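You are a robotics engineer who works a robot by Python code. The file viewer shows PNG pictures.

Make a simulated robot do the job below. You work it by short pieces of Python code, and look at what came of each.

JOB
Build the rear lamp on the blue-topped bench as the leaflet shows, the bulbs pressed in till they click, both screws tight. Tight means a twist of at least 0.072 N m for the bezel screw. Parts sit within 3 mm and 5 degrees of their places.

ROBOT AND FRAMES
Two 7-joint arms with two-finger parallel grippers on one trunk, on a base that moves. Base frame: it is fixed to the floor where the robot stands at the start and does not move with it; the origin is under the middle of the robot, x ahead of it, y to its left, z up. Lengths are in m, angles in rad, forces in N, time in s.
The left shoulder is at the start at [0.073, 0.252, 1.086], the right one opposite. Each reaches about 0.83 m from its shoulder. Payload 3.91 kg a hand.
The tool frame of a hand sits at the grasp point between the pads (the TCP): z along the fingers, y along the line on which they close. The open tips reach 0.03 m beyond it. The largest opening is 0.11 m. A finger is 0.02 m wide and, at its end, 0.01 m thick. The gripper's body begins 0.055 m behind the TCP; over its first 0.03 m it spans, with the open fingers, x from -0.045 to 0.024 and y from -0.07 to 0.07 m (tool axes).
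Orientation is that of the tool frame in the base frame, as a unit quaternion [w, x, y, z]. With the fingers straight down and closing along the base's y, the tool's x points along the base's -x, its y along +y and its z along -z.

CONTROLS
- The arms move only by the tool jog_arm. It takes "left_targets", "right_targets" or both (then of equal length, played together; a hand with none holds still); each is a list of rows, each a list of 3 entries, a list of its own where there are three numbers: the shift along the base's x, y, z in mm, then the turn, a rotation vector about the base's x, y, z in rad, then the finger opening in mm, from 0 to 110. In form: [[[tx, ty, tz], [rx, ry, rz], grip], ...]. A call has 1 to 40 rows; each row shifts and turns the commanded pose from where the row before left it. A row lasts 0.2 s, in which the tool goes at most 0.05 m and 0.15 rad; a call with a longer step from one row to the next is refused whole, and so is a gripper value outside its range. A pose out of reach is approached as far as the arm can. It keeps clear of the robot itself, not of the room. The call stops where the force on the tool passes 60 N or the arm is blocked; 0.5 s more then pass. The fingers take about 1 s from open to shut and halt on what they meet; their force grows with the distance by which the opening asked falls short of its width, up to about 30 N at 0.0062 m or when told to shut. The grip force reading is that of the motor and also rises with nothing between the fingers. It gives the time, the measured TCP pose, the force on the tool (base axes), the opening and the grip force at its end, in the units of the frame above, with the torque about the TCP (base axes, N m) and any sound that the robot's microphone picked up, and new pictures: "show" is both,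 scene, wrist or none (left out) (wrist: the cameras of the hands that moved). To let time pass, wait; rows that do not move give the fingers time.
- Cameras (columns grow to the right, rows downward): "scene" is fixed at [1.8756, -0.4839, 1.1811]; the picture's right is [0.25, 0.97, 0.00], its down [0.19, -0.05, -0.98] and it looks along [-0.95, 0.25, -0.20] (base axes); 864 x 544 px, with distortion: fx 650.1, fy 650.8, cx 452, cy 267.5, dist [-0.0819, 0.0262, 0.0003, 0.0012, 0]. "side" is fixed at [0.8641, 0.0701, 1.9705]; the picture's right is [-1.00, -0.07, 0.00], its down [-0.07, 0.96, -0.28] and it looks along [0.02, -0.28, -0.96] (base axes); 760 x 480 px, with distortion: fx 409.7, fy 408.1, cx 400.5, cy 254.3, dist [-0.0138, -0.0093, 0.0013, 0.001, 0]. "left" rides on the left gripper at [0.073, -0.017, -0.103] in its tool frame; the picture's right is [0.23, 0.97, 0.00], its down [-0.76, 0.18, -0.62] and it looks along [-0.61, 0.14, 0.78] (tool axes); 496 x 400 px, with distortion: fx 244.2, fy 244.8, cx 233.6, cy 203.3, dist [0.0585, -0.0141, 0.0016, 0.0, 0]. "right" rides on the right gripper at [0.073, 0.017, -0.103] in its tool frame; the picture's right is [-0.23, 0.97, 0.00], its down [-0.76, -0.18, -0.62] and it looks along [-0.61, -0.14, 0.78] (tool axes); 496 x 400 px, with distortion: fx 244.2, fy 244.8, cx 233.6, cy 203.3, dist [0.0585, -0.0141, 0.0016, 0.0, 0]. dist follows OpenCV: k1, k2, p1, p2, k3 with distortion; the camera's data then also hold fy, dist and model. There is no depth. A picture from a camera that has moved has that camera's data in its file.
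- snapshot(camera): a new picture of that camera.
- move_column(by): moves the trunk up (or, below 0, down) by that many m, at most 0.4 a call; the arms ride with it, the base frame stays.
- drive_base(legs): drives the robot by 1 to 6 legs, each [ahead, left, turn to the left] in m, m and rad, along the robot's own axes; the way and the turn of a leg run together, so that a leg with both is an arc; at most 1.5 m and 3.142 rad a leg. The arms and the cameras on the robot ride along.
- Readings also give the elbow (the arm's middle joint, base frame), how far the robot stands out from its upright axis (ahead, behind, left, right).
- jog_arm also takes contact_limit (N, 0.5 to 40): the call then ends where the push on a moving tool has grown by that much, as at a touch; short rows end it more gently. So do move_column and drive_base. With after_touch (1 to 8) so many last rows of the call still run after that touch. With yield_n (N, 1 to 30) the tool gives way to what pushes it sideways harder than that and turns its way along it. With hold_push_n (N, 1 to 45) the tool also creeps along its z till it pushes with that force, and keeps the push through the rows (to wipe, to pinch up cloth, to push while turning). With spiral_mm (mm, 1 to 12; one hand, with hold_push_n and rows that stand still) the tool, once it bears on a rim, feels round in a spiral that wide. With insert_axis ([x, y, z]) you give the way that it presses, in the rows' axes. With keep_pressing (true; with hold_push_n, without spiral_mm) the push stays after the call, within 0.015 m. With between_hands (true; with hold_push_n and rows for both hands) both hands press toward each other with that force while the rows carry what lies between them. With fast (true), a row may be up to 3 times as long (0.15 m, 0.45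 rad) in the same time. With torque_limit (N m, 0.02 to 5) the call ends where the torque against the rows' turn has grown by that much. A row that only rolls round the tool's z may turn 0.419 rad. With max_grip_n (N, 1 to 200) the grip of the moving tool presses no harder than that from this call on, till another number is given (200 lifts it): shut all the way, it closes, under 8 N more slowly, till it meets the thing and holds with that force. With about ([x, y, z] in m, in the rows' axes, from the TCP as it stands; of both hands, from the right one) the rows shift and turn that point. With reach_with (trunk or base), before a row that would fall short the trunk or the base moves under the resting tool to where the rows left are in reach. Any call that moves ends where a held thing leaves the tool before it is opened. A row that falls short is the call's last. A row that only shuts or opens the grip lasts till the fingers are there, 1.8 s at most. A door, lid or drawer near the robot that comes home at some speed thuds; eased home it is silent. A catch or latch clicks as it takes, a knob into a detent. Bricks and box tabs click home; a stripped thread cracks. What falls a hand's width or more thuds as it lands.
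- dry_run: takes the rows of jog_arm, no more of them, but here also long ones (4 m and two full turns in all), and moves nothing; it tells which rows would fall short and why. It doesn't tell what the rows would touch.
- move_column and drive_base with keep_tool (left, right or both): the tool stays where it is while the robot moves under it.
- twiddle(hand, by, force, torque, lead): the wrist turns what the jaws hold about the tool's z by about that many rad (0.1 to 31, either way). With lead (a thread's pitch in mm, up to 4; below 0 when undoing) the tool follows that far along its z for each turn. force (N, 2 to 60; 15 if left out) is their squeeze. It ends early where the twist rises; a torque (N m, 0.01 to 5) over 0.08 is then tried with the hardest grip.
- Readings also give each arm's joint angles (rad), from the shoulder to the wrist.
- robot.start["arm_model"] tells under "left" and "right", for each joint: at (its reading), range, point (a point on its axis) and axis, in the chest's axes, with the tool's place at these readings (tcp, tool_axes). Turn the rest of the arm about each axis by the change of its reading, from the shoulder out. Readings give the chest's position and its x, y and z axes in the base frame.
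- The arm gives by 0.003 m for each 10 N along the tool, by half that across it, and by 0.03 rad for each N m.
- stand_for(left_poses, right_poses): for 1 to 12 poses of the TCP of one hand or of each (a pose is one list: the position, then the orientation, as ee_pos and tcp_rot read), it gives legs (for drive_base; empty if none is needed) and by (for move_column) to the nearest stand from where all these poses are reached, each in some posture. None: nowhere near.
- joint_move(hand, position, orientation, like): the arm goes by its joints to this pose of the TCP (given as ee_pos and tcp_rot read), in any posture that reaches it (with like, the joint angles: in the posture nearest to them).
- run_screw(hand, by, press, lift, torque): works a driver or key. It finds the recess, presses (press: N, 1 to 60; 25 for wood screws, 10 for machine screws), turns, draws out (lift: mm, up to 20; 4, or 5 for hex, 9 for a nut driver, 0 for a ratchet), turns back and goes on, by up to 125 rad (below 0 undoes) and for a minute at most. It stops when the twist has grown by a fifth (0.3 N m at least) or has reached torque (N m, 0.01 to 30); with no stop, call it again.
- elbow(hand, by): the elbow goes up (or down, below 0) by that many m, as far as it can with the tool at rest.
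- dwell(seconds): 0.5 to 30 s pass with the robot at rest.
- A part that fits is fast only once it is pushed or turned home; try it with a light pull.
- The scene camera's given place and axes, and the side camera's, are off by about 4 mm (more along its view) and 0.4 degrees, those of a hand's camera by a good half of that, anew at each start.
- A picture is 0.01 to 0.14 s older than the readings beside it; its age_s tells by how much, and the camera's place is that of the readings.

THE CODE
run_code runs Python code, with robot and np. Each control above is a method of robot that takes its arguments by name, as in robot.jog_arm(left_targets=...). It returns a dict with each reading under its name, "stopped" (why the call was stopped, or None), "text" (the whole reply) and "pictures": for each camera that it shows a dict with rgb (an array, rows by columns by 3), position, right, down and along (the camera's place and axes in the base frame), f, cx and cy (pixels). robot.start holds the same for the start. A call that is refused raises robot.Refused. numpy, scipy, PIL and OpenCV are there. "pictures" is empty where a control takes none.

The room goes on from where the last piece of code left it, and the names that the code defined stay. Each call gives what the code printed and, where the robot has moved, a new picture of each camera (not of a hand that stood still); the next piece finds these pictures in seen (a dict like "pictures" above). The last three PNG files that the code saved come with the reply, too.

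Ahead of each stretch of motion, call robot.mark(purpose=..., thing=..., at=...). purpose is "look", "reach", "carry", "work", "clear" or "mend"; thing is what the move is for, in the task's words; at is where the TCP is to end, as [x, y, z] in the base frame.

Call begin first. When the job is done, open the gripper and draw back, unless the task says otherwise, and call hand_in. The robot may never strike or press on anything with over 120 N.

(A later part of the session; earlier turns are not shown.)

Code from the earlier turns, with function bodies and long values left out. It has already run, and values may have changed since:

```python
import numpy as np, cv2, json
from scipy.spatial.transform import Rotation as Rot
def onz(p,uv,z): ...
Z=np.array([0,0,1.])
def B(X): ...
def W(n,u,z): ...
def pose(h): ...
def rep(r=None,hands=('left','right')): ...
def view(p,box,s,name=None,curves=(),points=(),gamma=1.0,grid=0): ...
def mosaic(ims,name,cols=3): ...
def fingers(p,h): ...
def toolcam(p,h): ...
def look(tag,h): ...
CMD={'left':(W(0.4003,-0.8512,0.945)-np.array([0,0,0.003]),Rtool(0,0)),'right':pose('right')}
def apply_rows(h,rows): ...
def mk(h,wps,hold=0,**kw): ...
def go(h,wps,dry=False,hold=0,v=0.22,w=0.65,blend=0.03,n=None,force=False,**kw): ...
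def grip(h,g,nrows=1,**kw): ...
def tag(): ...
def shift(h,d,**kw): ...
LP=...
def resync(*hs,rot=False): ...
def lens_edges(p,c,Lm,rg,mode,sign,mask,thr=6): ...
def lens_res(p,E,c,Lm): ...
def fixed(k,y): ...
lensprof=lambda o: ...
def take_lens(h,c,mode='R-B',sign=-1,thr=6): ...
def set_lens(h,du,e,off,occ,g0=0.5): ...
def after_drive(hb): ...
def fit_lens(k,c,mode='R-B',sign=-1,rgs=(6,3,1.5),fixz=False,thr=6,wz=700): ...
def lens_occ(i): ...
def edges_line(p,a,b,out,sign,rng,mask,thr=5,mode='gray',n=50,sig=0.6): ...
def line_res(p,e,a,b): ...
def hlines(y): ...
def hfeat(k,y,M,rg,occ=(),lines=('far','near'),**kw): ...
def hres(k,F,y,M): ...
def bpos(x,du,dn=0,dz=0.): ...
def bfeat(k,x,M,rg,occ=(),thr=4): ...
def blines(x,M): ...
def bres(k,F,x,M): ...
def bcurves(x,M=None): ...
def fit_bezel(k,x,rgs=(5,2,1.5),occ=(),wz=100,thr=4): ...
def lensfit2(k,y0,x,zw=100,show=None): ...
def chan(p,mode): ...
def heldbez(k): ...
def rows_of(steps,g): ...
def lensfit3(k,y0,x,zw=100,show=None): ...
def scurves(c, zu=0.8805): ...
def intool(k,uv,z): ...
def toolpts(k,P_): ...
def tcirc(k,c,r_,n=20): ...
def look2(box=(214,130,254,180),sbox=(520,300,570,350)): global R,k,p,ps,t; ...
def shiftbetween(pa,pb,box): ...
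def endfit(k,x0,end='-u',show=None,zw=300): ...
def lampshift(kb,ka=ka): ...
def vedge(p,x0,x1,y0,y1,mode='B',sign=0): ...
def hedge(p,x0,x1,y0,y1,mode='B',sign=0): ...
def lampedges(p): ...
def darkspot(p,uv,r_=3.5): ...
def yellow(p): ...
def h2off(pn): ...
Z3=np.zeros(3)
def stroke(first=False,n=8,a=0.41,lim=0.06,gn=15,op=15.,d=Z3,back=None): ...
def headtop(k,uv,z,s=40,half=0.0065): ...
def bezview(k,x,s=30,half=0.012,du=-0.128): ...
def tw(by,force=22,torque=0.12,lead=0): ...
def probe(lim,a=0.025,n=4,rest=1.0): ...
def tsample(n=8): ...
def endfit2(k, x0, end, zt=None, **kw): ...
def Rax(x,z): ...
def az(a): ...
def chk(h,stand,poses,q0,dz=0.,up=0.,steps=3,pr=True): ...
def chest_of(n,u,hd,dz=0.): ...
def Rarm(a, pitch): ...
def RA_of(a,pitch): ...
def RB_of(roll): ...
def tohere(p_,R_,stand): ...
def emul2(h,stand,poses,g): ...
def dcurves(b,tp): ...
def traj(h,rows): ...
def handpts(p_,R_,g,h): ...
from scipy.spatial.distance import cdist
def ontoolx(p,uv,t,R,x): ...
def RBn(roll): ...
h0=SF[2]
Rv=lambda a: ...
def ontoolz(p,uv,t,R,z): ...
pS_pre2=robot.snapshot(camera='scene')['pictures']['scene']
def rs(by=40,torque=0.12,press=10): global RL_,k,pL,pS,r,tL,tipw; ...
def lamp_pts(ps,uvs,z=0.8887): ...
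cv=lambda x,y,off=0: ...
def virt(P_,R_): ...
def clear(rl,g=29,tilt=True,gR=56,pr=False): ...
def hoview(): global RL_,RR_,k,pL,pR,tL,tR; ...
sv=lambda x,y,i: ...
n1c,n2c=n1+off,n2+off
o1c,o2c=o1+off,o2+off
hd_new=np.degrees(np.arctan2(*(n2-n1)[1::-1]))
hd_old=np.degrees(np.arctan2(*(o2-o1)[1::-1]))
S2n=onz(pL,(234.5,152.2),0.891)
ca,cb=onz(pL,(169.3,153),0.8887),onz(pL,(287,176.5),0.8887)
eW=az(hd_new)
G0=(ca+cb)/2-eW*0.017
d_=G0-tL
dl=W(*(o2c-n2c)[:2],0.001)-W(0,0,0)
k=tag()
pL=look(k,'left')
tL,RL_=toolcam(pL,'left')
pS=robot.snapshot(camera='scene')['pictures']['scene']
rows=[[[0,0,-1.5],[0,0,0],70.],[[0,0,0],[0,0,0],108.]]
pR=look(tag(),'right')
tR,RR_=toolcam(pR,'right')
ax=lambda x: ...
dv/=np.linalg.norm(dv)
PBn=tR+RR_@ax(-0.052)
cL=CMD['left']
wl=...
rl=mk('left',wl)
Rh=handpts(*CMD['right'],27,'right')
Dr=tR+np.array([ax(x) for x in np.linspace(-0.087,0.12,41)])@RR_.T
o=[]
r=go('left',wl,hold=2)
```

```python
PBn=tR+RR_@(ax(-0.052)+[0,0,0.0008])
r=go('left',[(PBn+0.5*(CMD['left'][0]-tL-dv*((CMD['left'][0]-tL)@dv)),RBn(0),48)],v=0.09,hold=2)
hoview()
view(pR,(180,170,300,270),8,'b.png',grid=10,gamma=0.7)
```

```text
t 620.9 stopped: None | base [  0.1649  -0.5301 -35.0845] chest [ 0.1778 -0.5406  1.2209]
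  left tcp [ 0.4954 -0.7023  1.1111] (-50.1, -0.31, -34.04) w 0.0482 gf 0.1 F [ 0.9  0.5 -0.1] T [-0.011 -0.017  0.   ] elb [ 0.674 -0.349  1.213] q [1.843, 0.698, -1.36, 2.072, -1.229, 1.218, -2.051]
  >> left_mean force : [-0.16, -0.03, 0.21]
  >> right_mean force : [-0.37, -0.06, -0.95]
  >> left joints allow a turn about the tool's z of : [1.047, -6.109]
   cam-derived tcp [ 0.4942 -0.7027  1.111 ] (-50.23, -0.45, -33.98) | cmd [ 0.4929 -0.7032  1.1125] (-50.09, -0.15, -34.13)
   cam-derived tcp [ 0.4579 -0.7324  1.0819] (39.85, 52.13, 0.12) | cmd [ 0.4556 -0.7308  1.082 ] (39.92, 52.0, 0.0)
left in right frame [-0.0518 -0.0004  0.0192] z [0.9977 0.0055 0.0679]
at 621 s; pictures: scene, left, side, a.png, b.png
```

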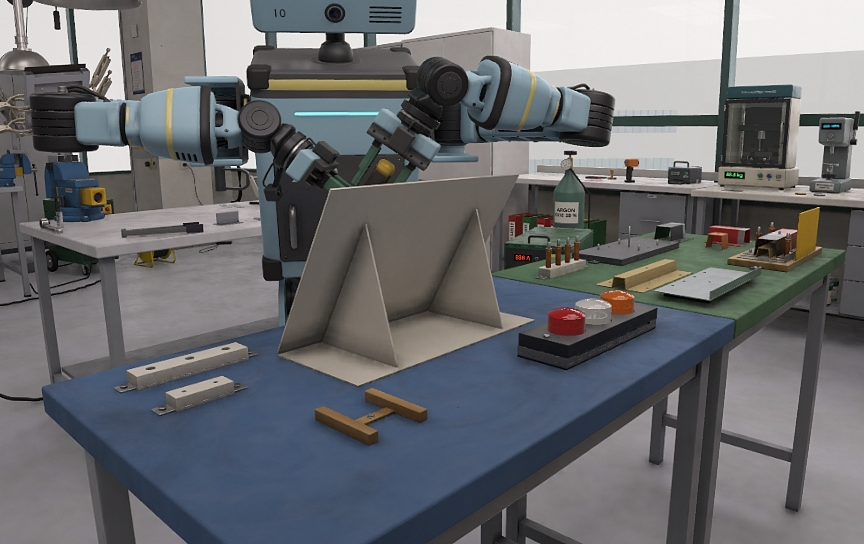

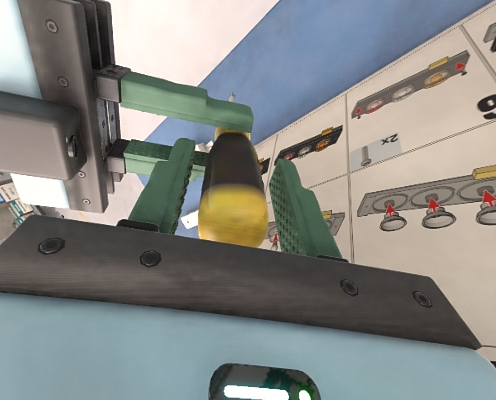

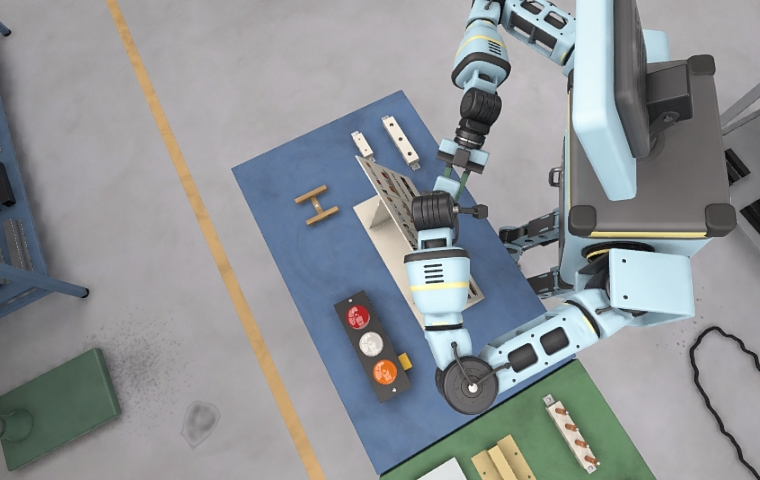

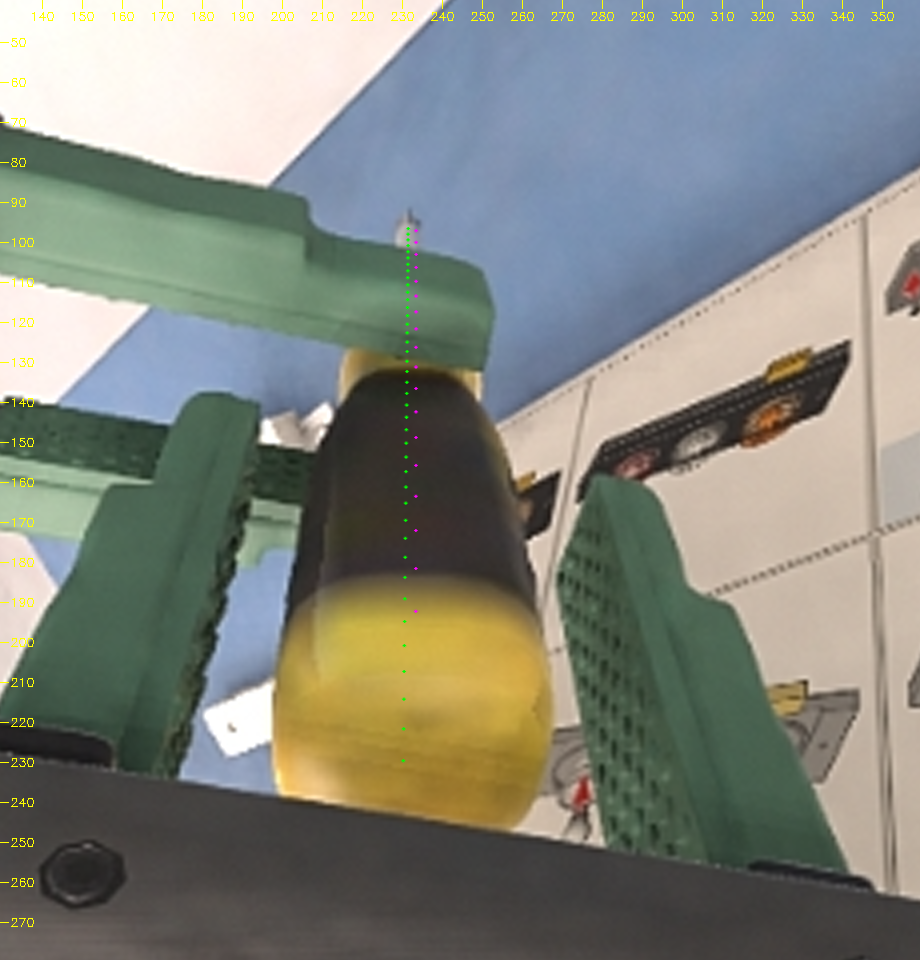

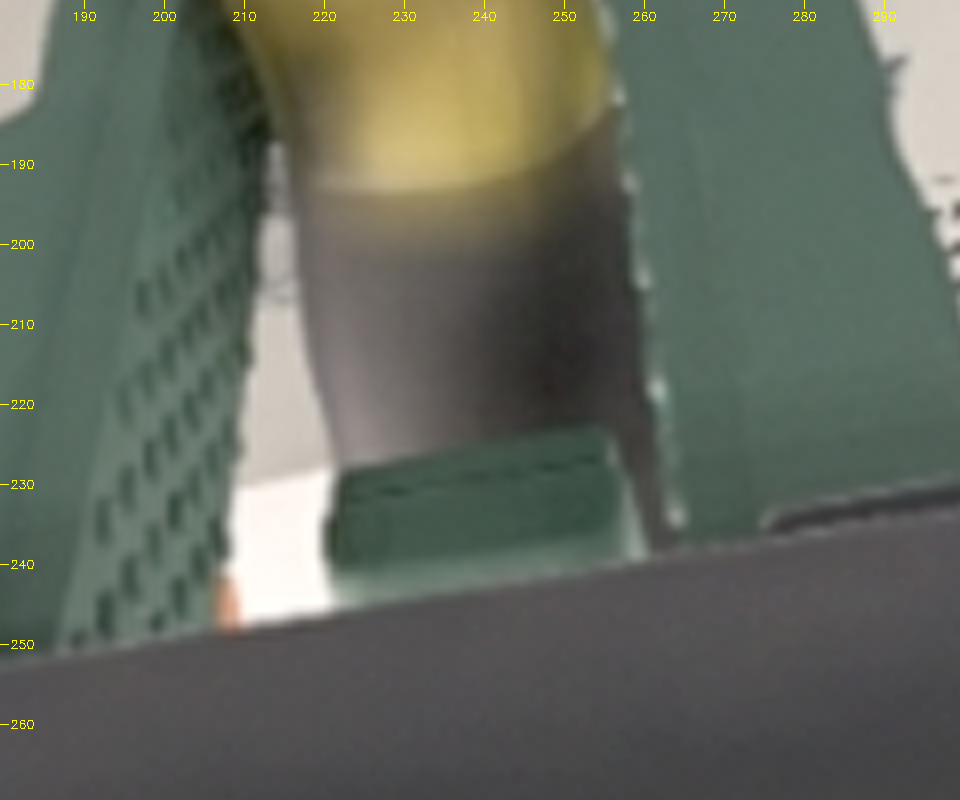

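```python
d_=RL_@np.array([0.0014,-0.0009,0])
rows=[[[float(v) for v in d_*1000],[0,0,0],44.],[[0,0,0],[0,0,0],40.],[[0,0,0],[0,0,0],0.],[[0,0,0],[0,0,0],0.]]
r=robot.jog_arm(left_targets=rows,max_grip_n=200);apply_rows('left',rows);rep(r)
hoview()
```

```text
t 622.1 stopped: None | base [  0.1649  -0.5301 -35.0845] chest [ 0.1777 -0.5405  1.2209]
  left tcp [ 0.4945 -0.7031  1.1128] (-50.66, 0.49, -34.07) w 0.0286 gf 29.7 F [ 0.1 -0.1 -0.2] T [-0.034  0.058  0.   ] elb [ 0.676 -0.347  1.211] q [1.845, 0.702, -1.358, 2.08, -1.236, 1.213, -2.047]
  right tcp [ 0.4569 -0.7315  1.0817] (39.72, 52.2, 0.11) w 0.0266 gf 30.3 F [ 0.7  1.  -1.1] T [ 0.005  0.008 -0.01 ] elb [ 0.157 -1.073  1.212] q [1.871, 0.719, -1.625, 2.354, -2.019, 0.691, -2.613]
  >> left_mean force : [-0.32, -0.62, 0.07]
  >> right_mean force : [0.07, 0.67, -1.07]
  >> left joints allow a turn about the tool's z of : [1.047, -6.109]
   cam-derived tcp [ 0.4945 -0.7025  1.1137] (-50.55, 0.33, -34.02) | cmd [ 0.4914 -0.7026  1.113 ] (-50.09, -0.15, -34.13)
   cam-derived tcp [ 0.458  -0.7322  1.0818] (39.85, 52.11, 0.12) | cmd [ 0.4556 -0.7308  1.082 ] (39.92, 52.0, 0.0)
left in right frame [-0.0541 -0.0006  0.0176] z [ 0.9977 -0.0026  0.0676]
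at 622 s; pictures: scene, left, side, a.png, b.png
```

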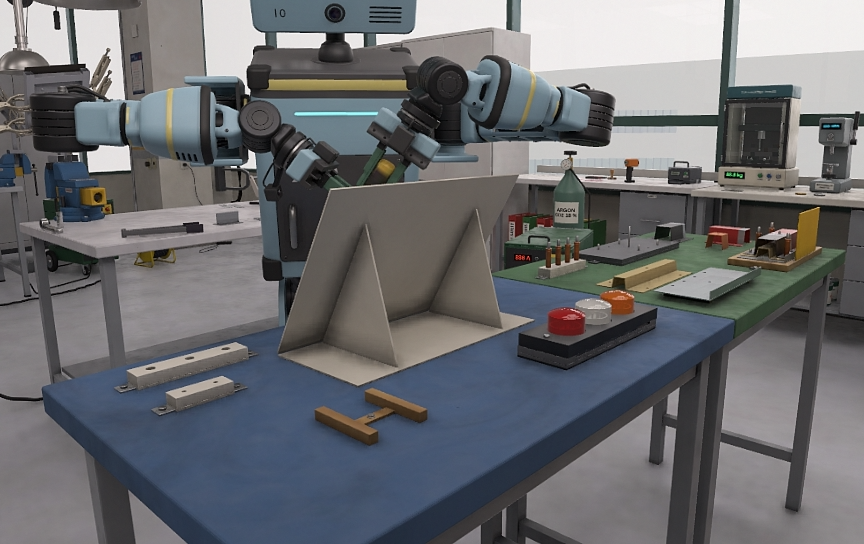

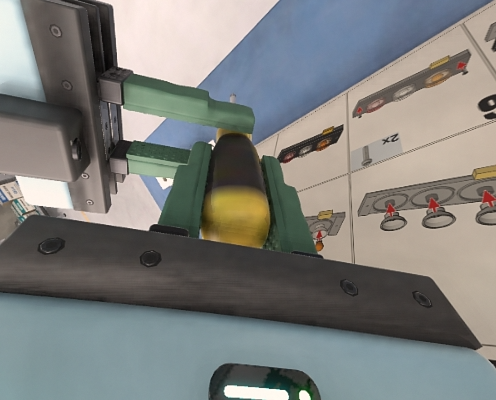

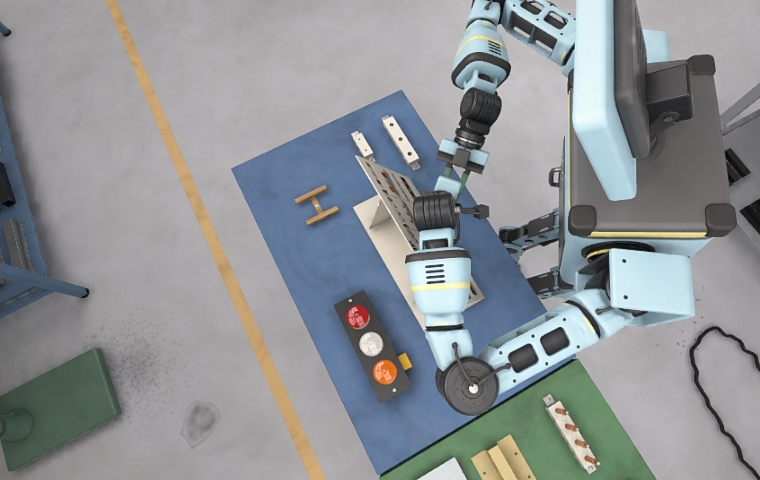

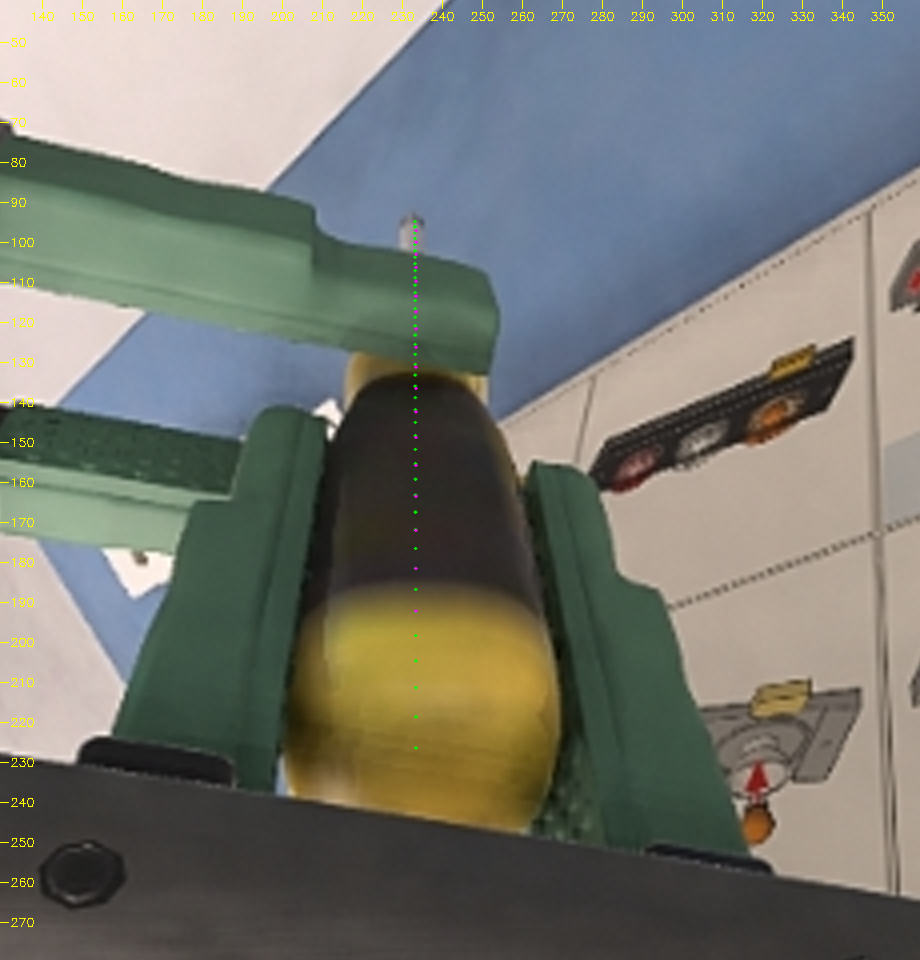

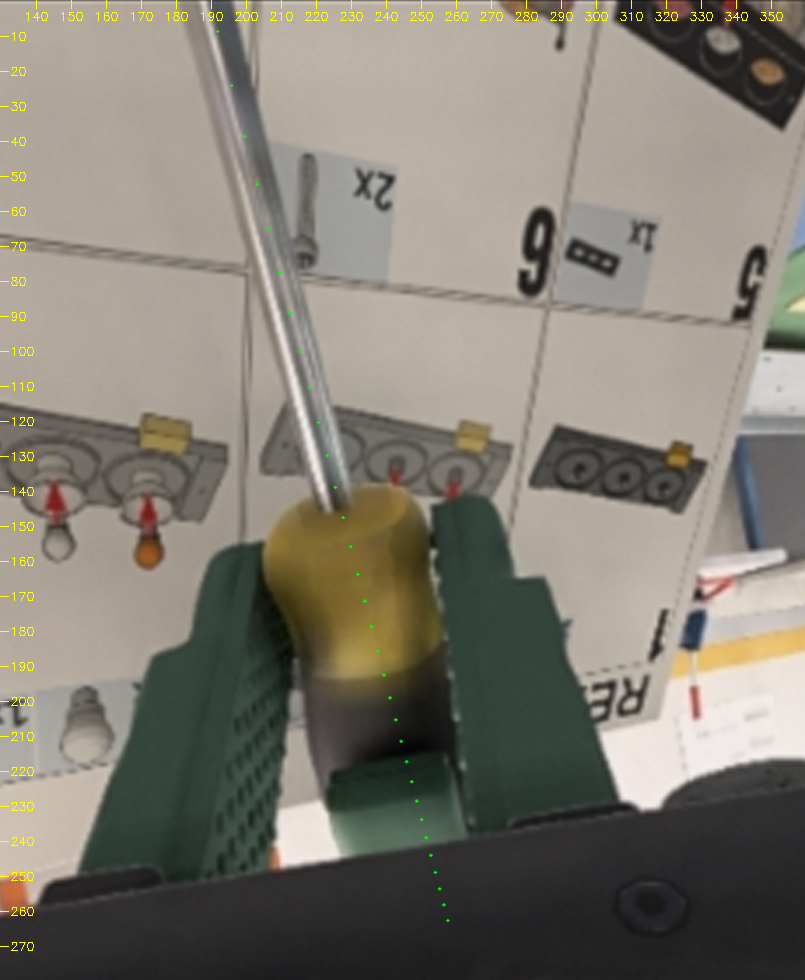

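```python
HOL2=(CMD['left'][0].copy(),CMD['left'][1].copy());HOLact=(tL.copy(),RL_.copy());HOrel=(RR_.T@(tL-tR),RR_.T@RL_)
robot.mark(purpose='clear',thing='screwdriver (right hand lets go)',at=[float(v) for v in CMD['right'][0]])
r=grip('right',56)
LT=0.174
H1c=W(0.7945,-0.6462,0.)
wl=[(CMD['left'][0]-dv*0.06,None,None),(W(0.515,-0.58,1.215),Rv(h0+5),None),(W(0.54,-0.43,1.22),Rv(h0+40),None),(W(0.69,-0.405,1.17),Rv(h0+80),None),(H1c+1.135*Z,Rv(90),None),(H1c+1.092*Z,Rv(90),None)]
clear(mk('left',wl,blend=0.025),tilt=False)
robot.mark(purpose='carry',thing='screwdriver (to the screw at the red end)',at=[float(v) for v in H1c+1.092*Z])
r=go('left',wl,blend=0.025,hold=3)
k=tag();pL=look(k,'left');tL,RL_=toolcam(pL,'left')
pS=robot.snapshot(camera='scene')['pictures']['scene']
view(pL,(213,72,253,112),20,'a.png',grid=2,points=[tL+RL_[:,2]*LT])
view(pS,(525,295,575,345),16,'b.png',grid=5)
```

```text
t 622.9 stopped: None | base [  0.1649  -0.5301 -35.0845] chest [ 0.1777 -0.5405  1.2209]
  right tcp [ 0.4569 -0.7315  1.0818] (39.72, 52.2, 0.11) w 0.0564 gf 0.1 F [-0.2  0.4  0.5] T [-0.008  0.005  0.   ] elb [ 0.157 -1.073  1.212] q [1.871, 0.719, -1.623, 2.353, -2.019, 0.691, -2.613]
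  >> left_mean force : [0.0, -0.19, 0.22]
  >> right_mean force : [-0.03, 0.28, -0.45]
  >> right joints allow a turn about the tool's z of : [6.283, -1.396]
min L-R, R-drv, L-leaf, drv-leaf [0.0325 0.019  0.0352 0.0444] 26 every row is in reach
t 628.8 stopped: None | base [  0.1649  -0.5301 -35.0845] chest [ 0.1767 -0.5394  1.2235]
  left tcp [ 0.7963 -0.6458  1.0907] (89.76, 0.27, -0.25) w 0.0286 gf 29.8 F [ 0.3 -0.2 -1.3] T [-0.008 -0.031 -0.01 ] elb [ 0.669 -0.362  1.26 ] q [2.012, 0.635, -1.634, 1.267, -1.468, 1.635, -0.328]
  >> left_mean force : [0.05, 0.04, -1.01]
  >> right_mean force : [-0.15, 0.17, -0.13]
  >> left joints allow a turn about the tool's z of : [2.618, -3.316]
   cam-derived tcp [ 0.7957 -0.6471  1.0922] (89.78, 0.09, -0.13) | cmd [ 0.7945 -0.6462  1.092 ] (90.0, -0.0, 0.0)
at 629 s; pictures: scene, right, left, side, a.png, b.png
```

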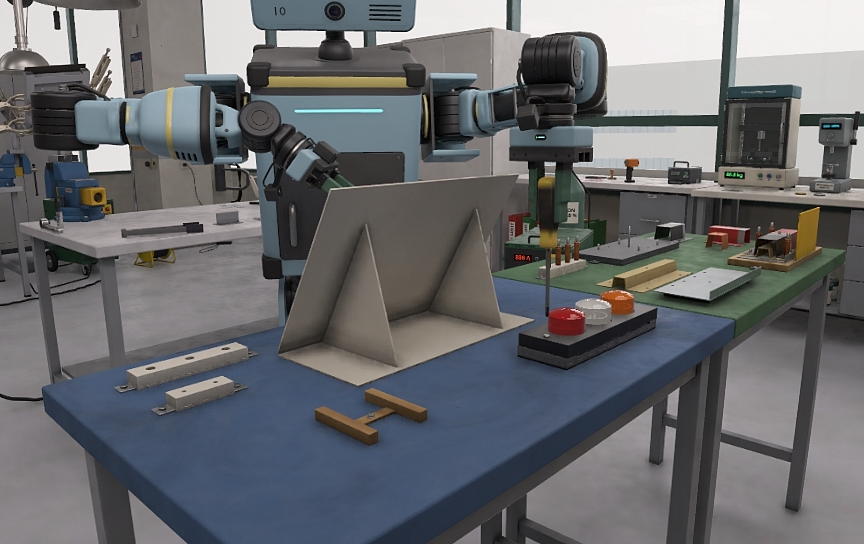

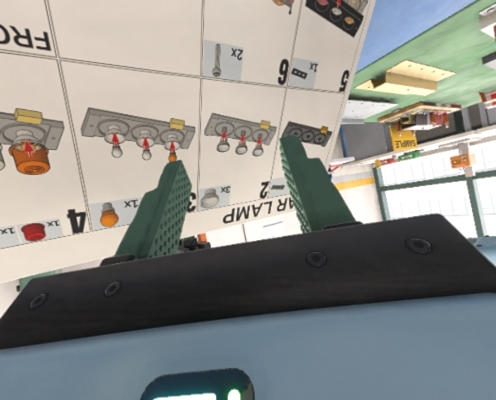

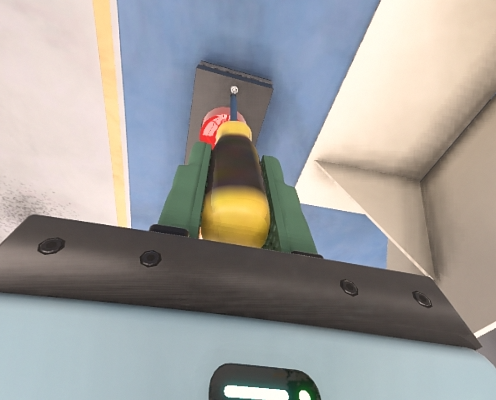

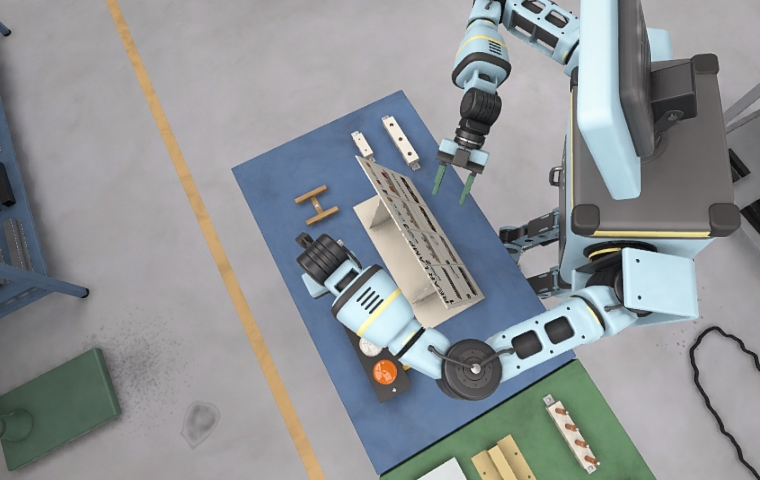

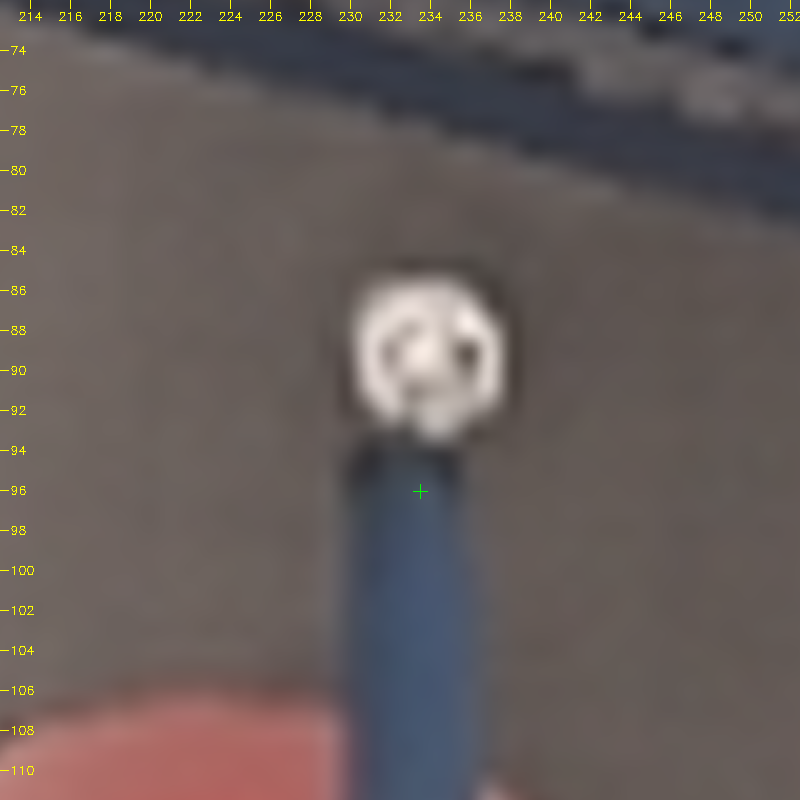

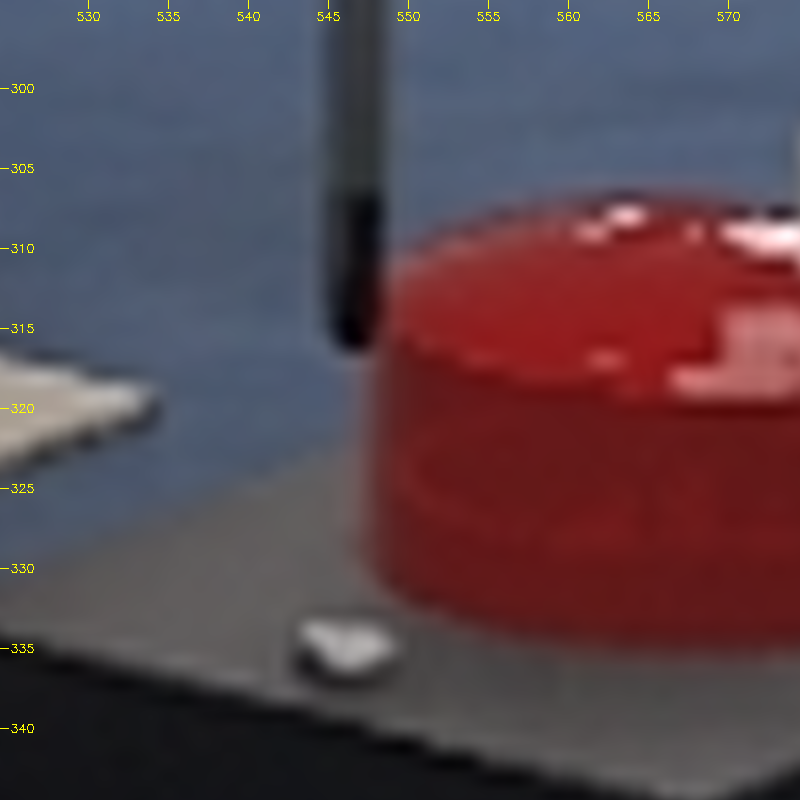

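```python
TIP=ontoolz(pL,(232.6,94.0),tL,RL_,LT);tipw=tL+RL_@TIP;S1=onz(pL,(233.8,89.5),0.891);print(TIP,B(tipw),B(S1))
d_=S1-tipw;d_[2]=0.892+0.006-tipw[2];print(B(d_))
robot.mark(purpose='reach',thing='screw at the red end (with the screwdriver)',at=[float(v) for v in tL+d_])
r=shift('left',d_*np.array([0.8,0.8,1]),v=0.05,hold=2)
k=tag();pL=look(k,'left');tL,RL_=toolcam(pL,'left');tipw=tL+RL_@TIP;print('tip',B(tipw))
pS=robot.snapshot(camera='scene')['pictures']['scene']
view(pL,(218,80,248,110),24,'a.png',grid=2,points=[tipw,tipw-Z*(tipw[2]-0.891)])
view(pS,(530,310,565,345),20,'b.png',grid=5)
```

```text
[ 0.0018 -0.0014  0.174 ] [ 0.7975 -0.6486  0.9182] [ 0.7957 -0.6466  0.891 ]
[-0.0017  0.002  -0.0202]
t 630.1 stopped: None | base [  0.1649  -0.5301 -35.0845] chest [ 0.1767 -0.5394  1.2235]
  left tcp [ 0.7935 -0.6432  1.0691] (89.76, 0.31, -0.09) w 0.0286 gf 30.0 F [ 0.5 -0.5 -1.1] T [-0.003  0.014  0.01 ] elb [ 0.671 -0.363  1.248] q [1.979, 0.651, -1.642, 1.293, -1.485, 1.6, -0.319]
  >> left_mean force : [0.18, -0.05, -0.79]
  >> right_mean force : [-0.18, -0.19, 0.05]
  >> left joints allow a turn about the tool's z of : [2.618, -3.316]
   cam-derived tcp [ 0.7938 -0.6446  1.069 ] (89.7, 0.19, -0.11) | cmd [ 0.7931 -0.6446  1.0718] (90.0, -0.0, 0.0)
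tip [ 0.7955 -0.6458  0.895 ]
at 630 s; pictures: scene, left, side, a.png, b.png
```

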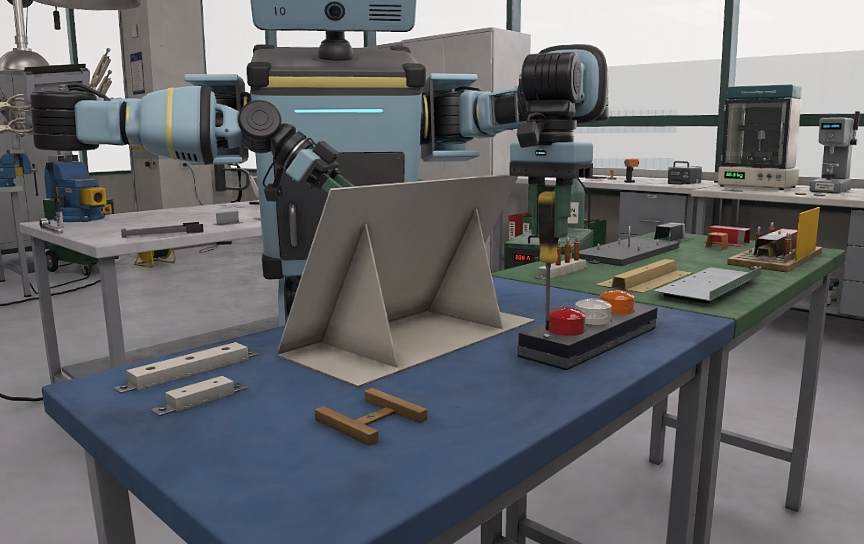

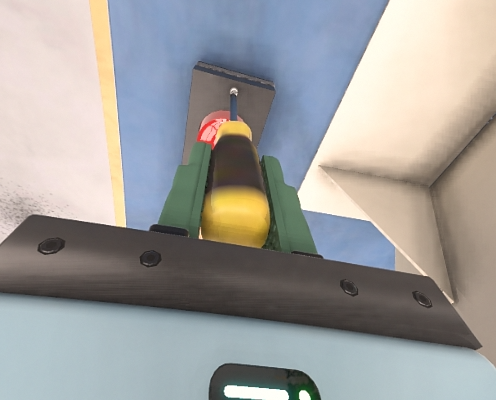

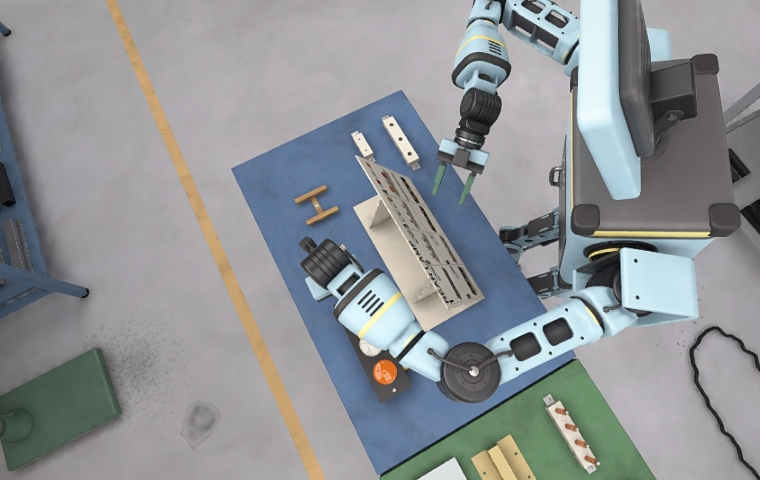

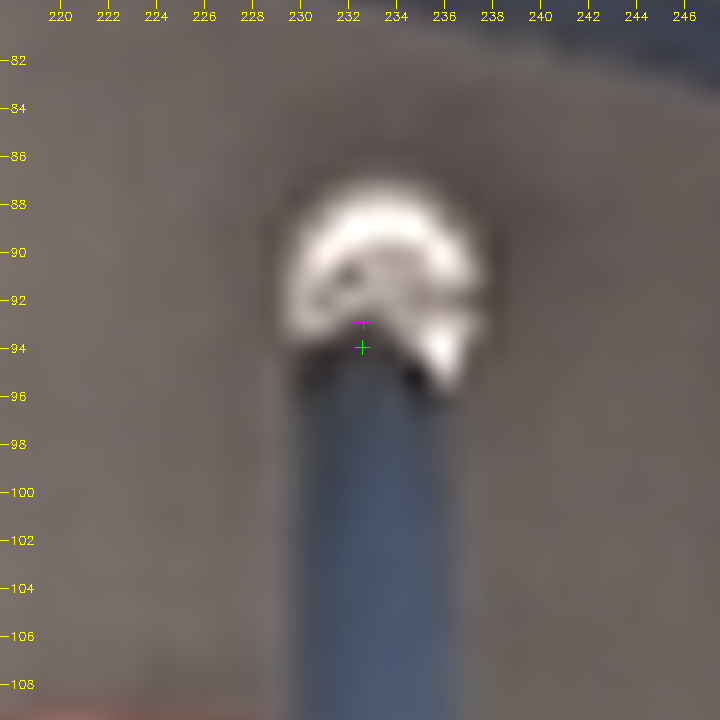

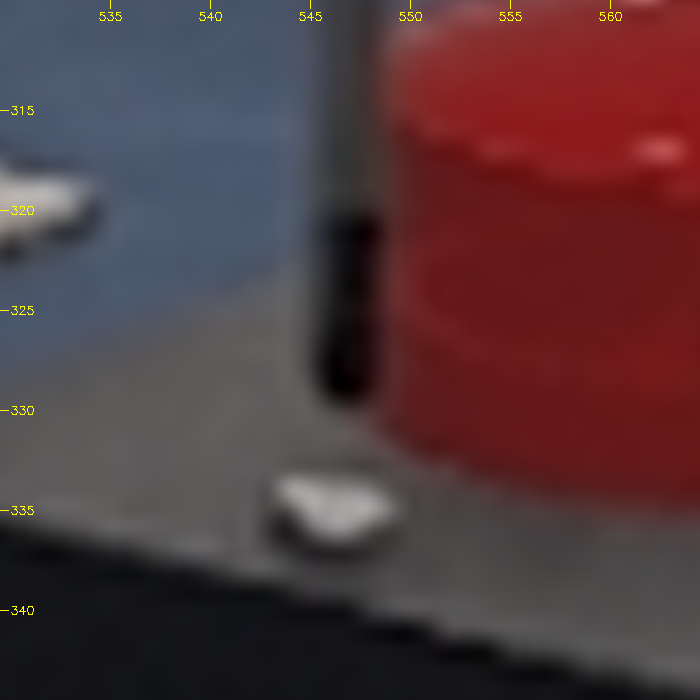

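```python
robot.mark(purpose='work',thing='screw at the red end (tighten with the screwdriver)',at=[float(v) for v in tL-Z*0.008])
pS_pre2=pS
rs(by=12,torque=0.12)
```

```text
['time: 655.1', 'turned: 0.087', 'stopped: the twist has grown']
t 655.1 stopped: the twist has grown | base [  0.165   -0.5302 -35.0845] chest [ 0.1765 -0.5393  1.224 ]
  left tcp [ 0.7949 -0.6465  1.0611] (105.06, 0.79, 0.18) w 0.0286 gf 30.4 F [-1.2  0.9 -1.3] T [ 0.044 -0.005 -0.01 ] elb [ 0.672 -0.365  1.24 ] q [1.937, 0.639, -1.606, 1.271, -1.511, 1.613, -0.059]
  >> turned : 0.087
   cam-derived tcp [ 0.7949 -0.6461  1.0597] (105.22, 0.61, 0.18) | cmd [ 0.7949 -0.6461  1.0597] (105.22, 0.61, 0.18)
tip [ 0.7958 -0.6458  0.8857]
at 655 s; pictures: scene, left, side, a.png, b.png
```

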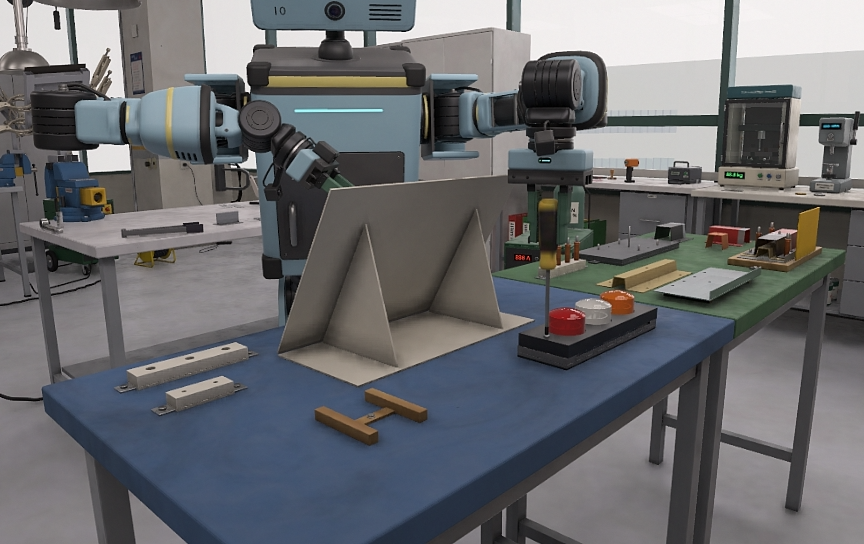

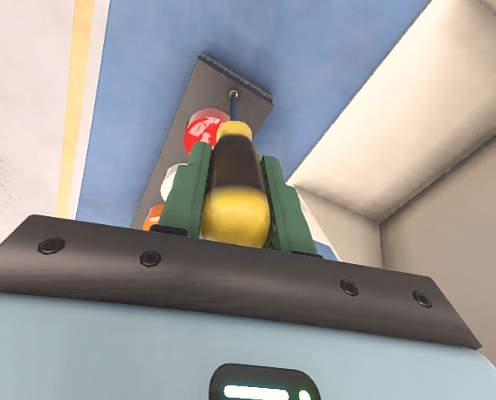

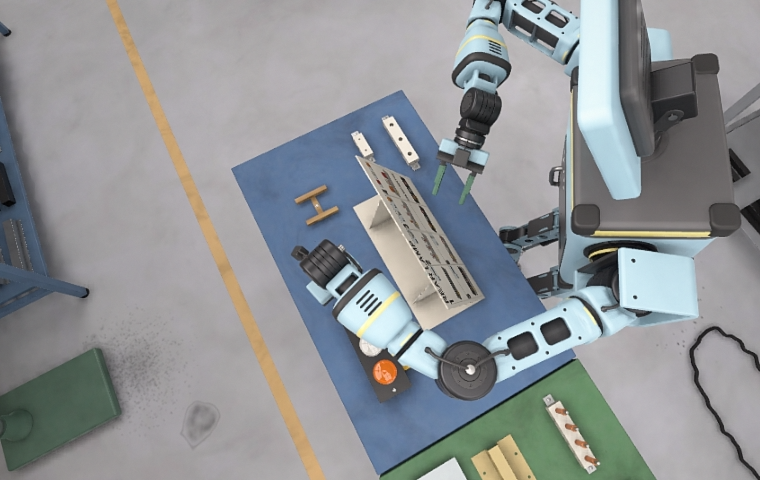

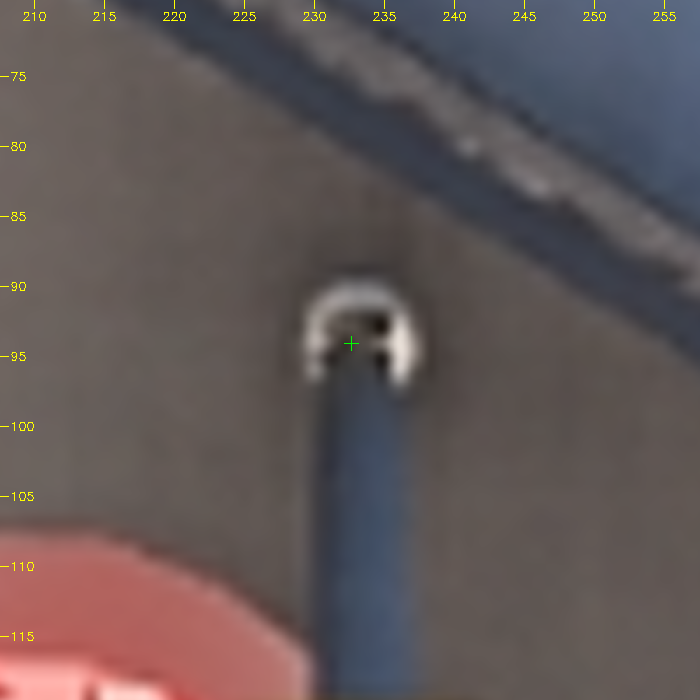

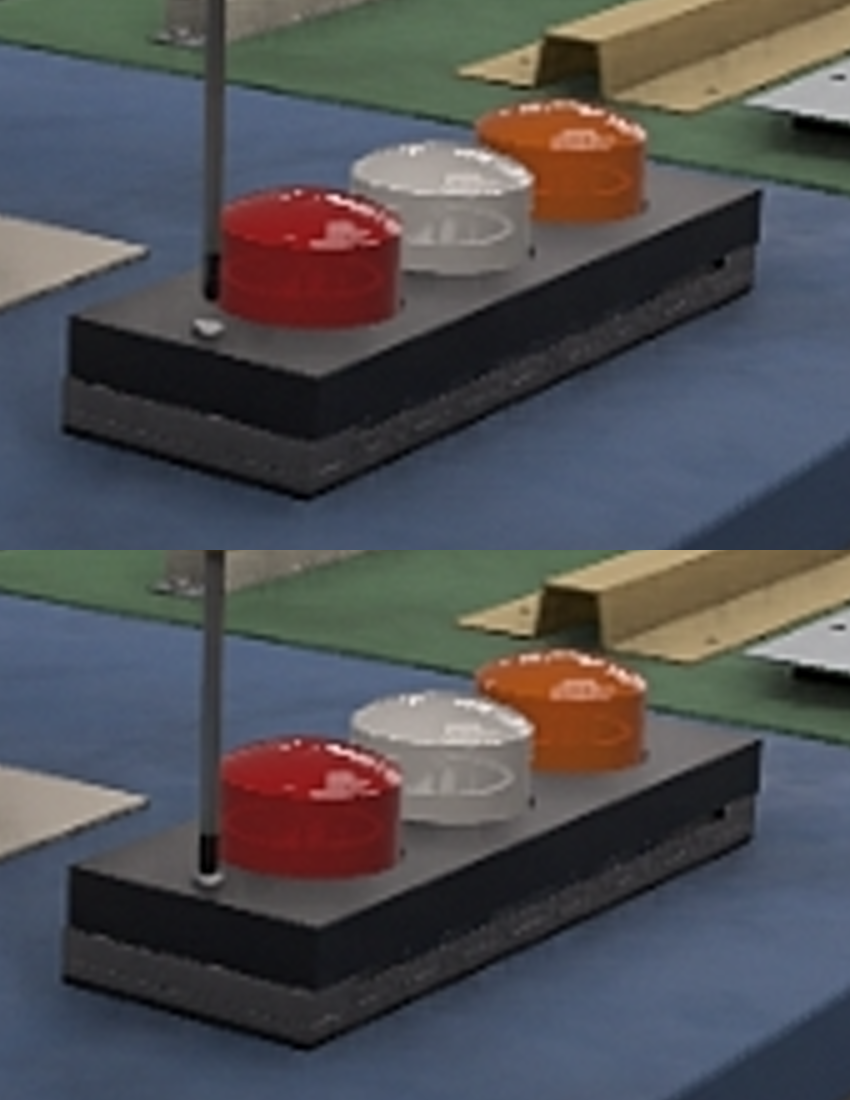

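```python
q7a=r['left_joint angles'][6];R_before=pose('left')[1]
rows=rows_of([(Z3,0)]*3+[(Z3,-0.022)]*10,0)
r=robot.jog_arm(left_targets=rows,hold_push_n=10,torque_limit=0.13);rep(r,('left',))
print([l for l in r['text'].split('\n') if not l.startswith(('right_','left_','chest','trunk','robot x','stands'))])
print('rolled',r['left_joint angles'][6]-q7a,Rot.from_matrix(pose('left')[1]@R_before.T).as_rotvec().round(3))
```

```text
t 657.6 stopped: stopped in row 10 (left hand): the torque grew by the amount asked; the commanded pose is now the measured one | base [  0.165   -0.5302 -35.0845] chest [ 0.1764 -0.5394  1.224 ]
  left tcp [ 0.7927 -0.6455  1.0608] (98.22, 0.65, -0.33) w 0.0286 gf 30.2 F [-0.4 -0.9 -0.7] T [ 0.011 -0.019  0.02 ] elb [ 0.671 -0.366  1.242] q [1.937, 0.644, -1.604, 1.29, -1.524, 1.611, -0.166]
  >> left joints allow a turn about the tool's z of : [2.793, -3.142]
  >> stopped in row 10 (left hand) : the torque grew by the amount asked; the commanded pose is now the measured one
['time: 657.6', "left joints allow a turn about the tool's z of: [2.793, -3.142]", 'stopped in row 10 (left hand): the torque grew by the amount asked; the commanded pose is now the measured one']
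rolled -0.10700000000000001 [ 0.005 -0.008 -0.119]
at 658 s; pictures: scene, left, side
```

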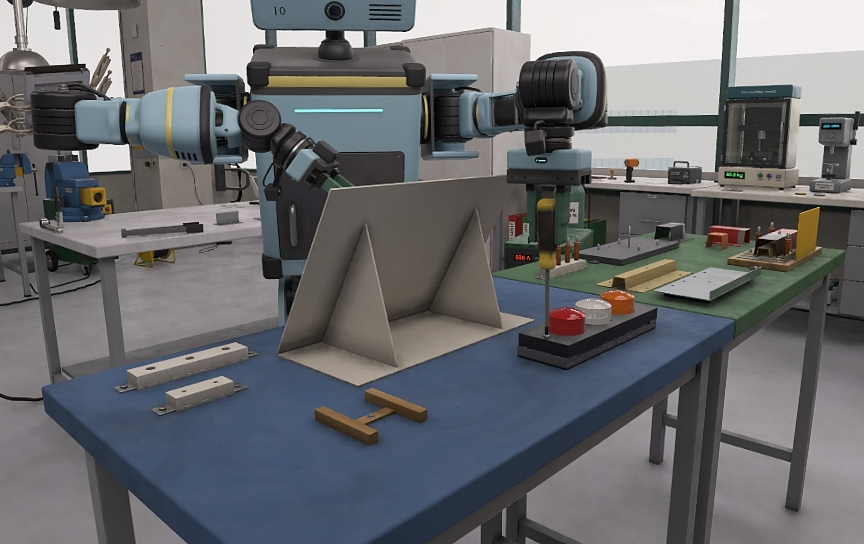

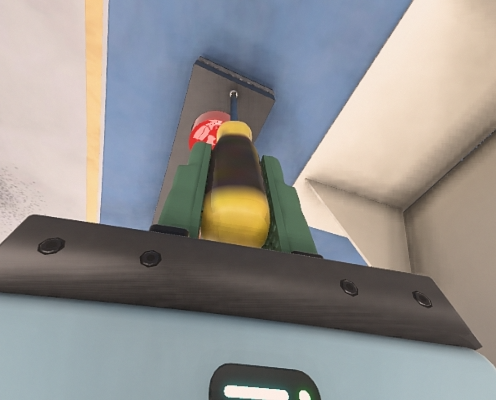

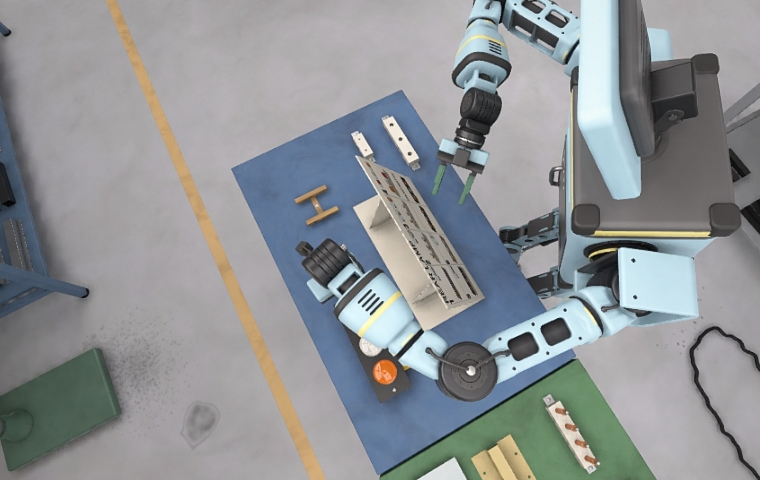

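```python
resync('left',rot=True)
robot.mark(purpose='clear',thing='screw at the red end (draw the bit out)',at=[float(v) for v in CMD['left'][0]+0.014*Z])
rows=rows_of([(Z3,0.03),(0.001*Z,0.03),(0.002*Z,0),(0.003*Z,0),(0.004*Z,0),(0.004*Z,0),(Z3,0),(Z3,0)],0)
r=robot.jog_arm(left_targets=rows,contact_limit=2.0);apply_rows('left',rows);rep(r,('left',))
if r['stopped']: resync('left',rot=True)
pS=robot.snapshot(camera='scene')['pictures']['scene']
mosaic([view(pS_pre2,(505,270,675,380),5),view(pS,(505,270,675,380),5)],'b.png',cols=1)
```

```text
t 659.3 stopped: None | base [  0.1649  -0.5301 -35.0845] chest [ 0.1757 -0.5385  1.2243]
  left tcp [ 0.7937 -0.6459  1.0739] (101.5, 0.64, -0.35) w 0.0286 gf 29.8 F [-0.2 -0.5 -1.6] T [-0.003  0.014  0.01 ] elb [ 0.67  -0.366  1.246] q [1.955, 0.637, -1.593, 1.278, -1.515, 1.634, -0.113]
  >> left_mean force : [-0.29, -0.05, -0.74]
  >> right_mean force : [-0.02, -0.04, -0.05]
  >> left joints allow a turn about the tool's z of : [2.793, -3.142]
at 659 s; pictures: scene, left, side, b.png
```

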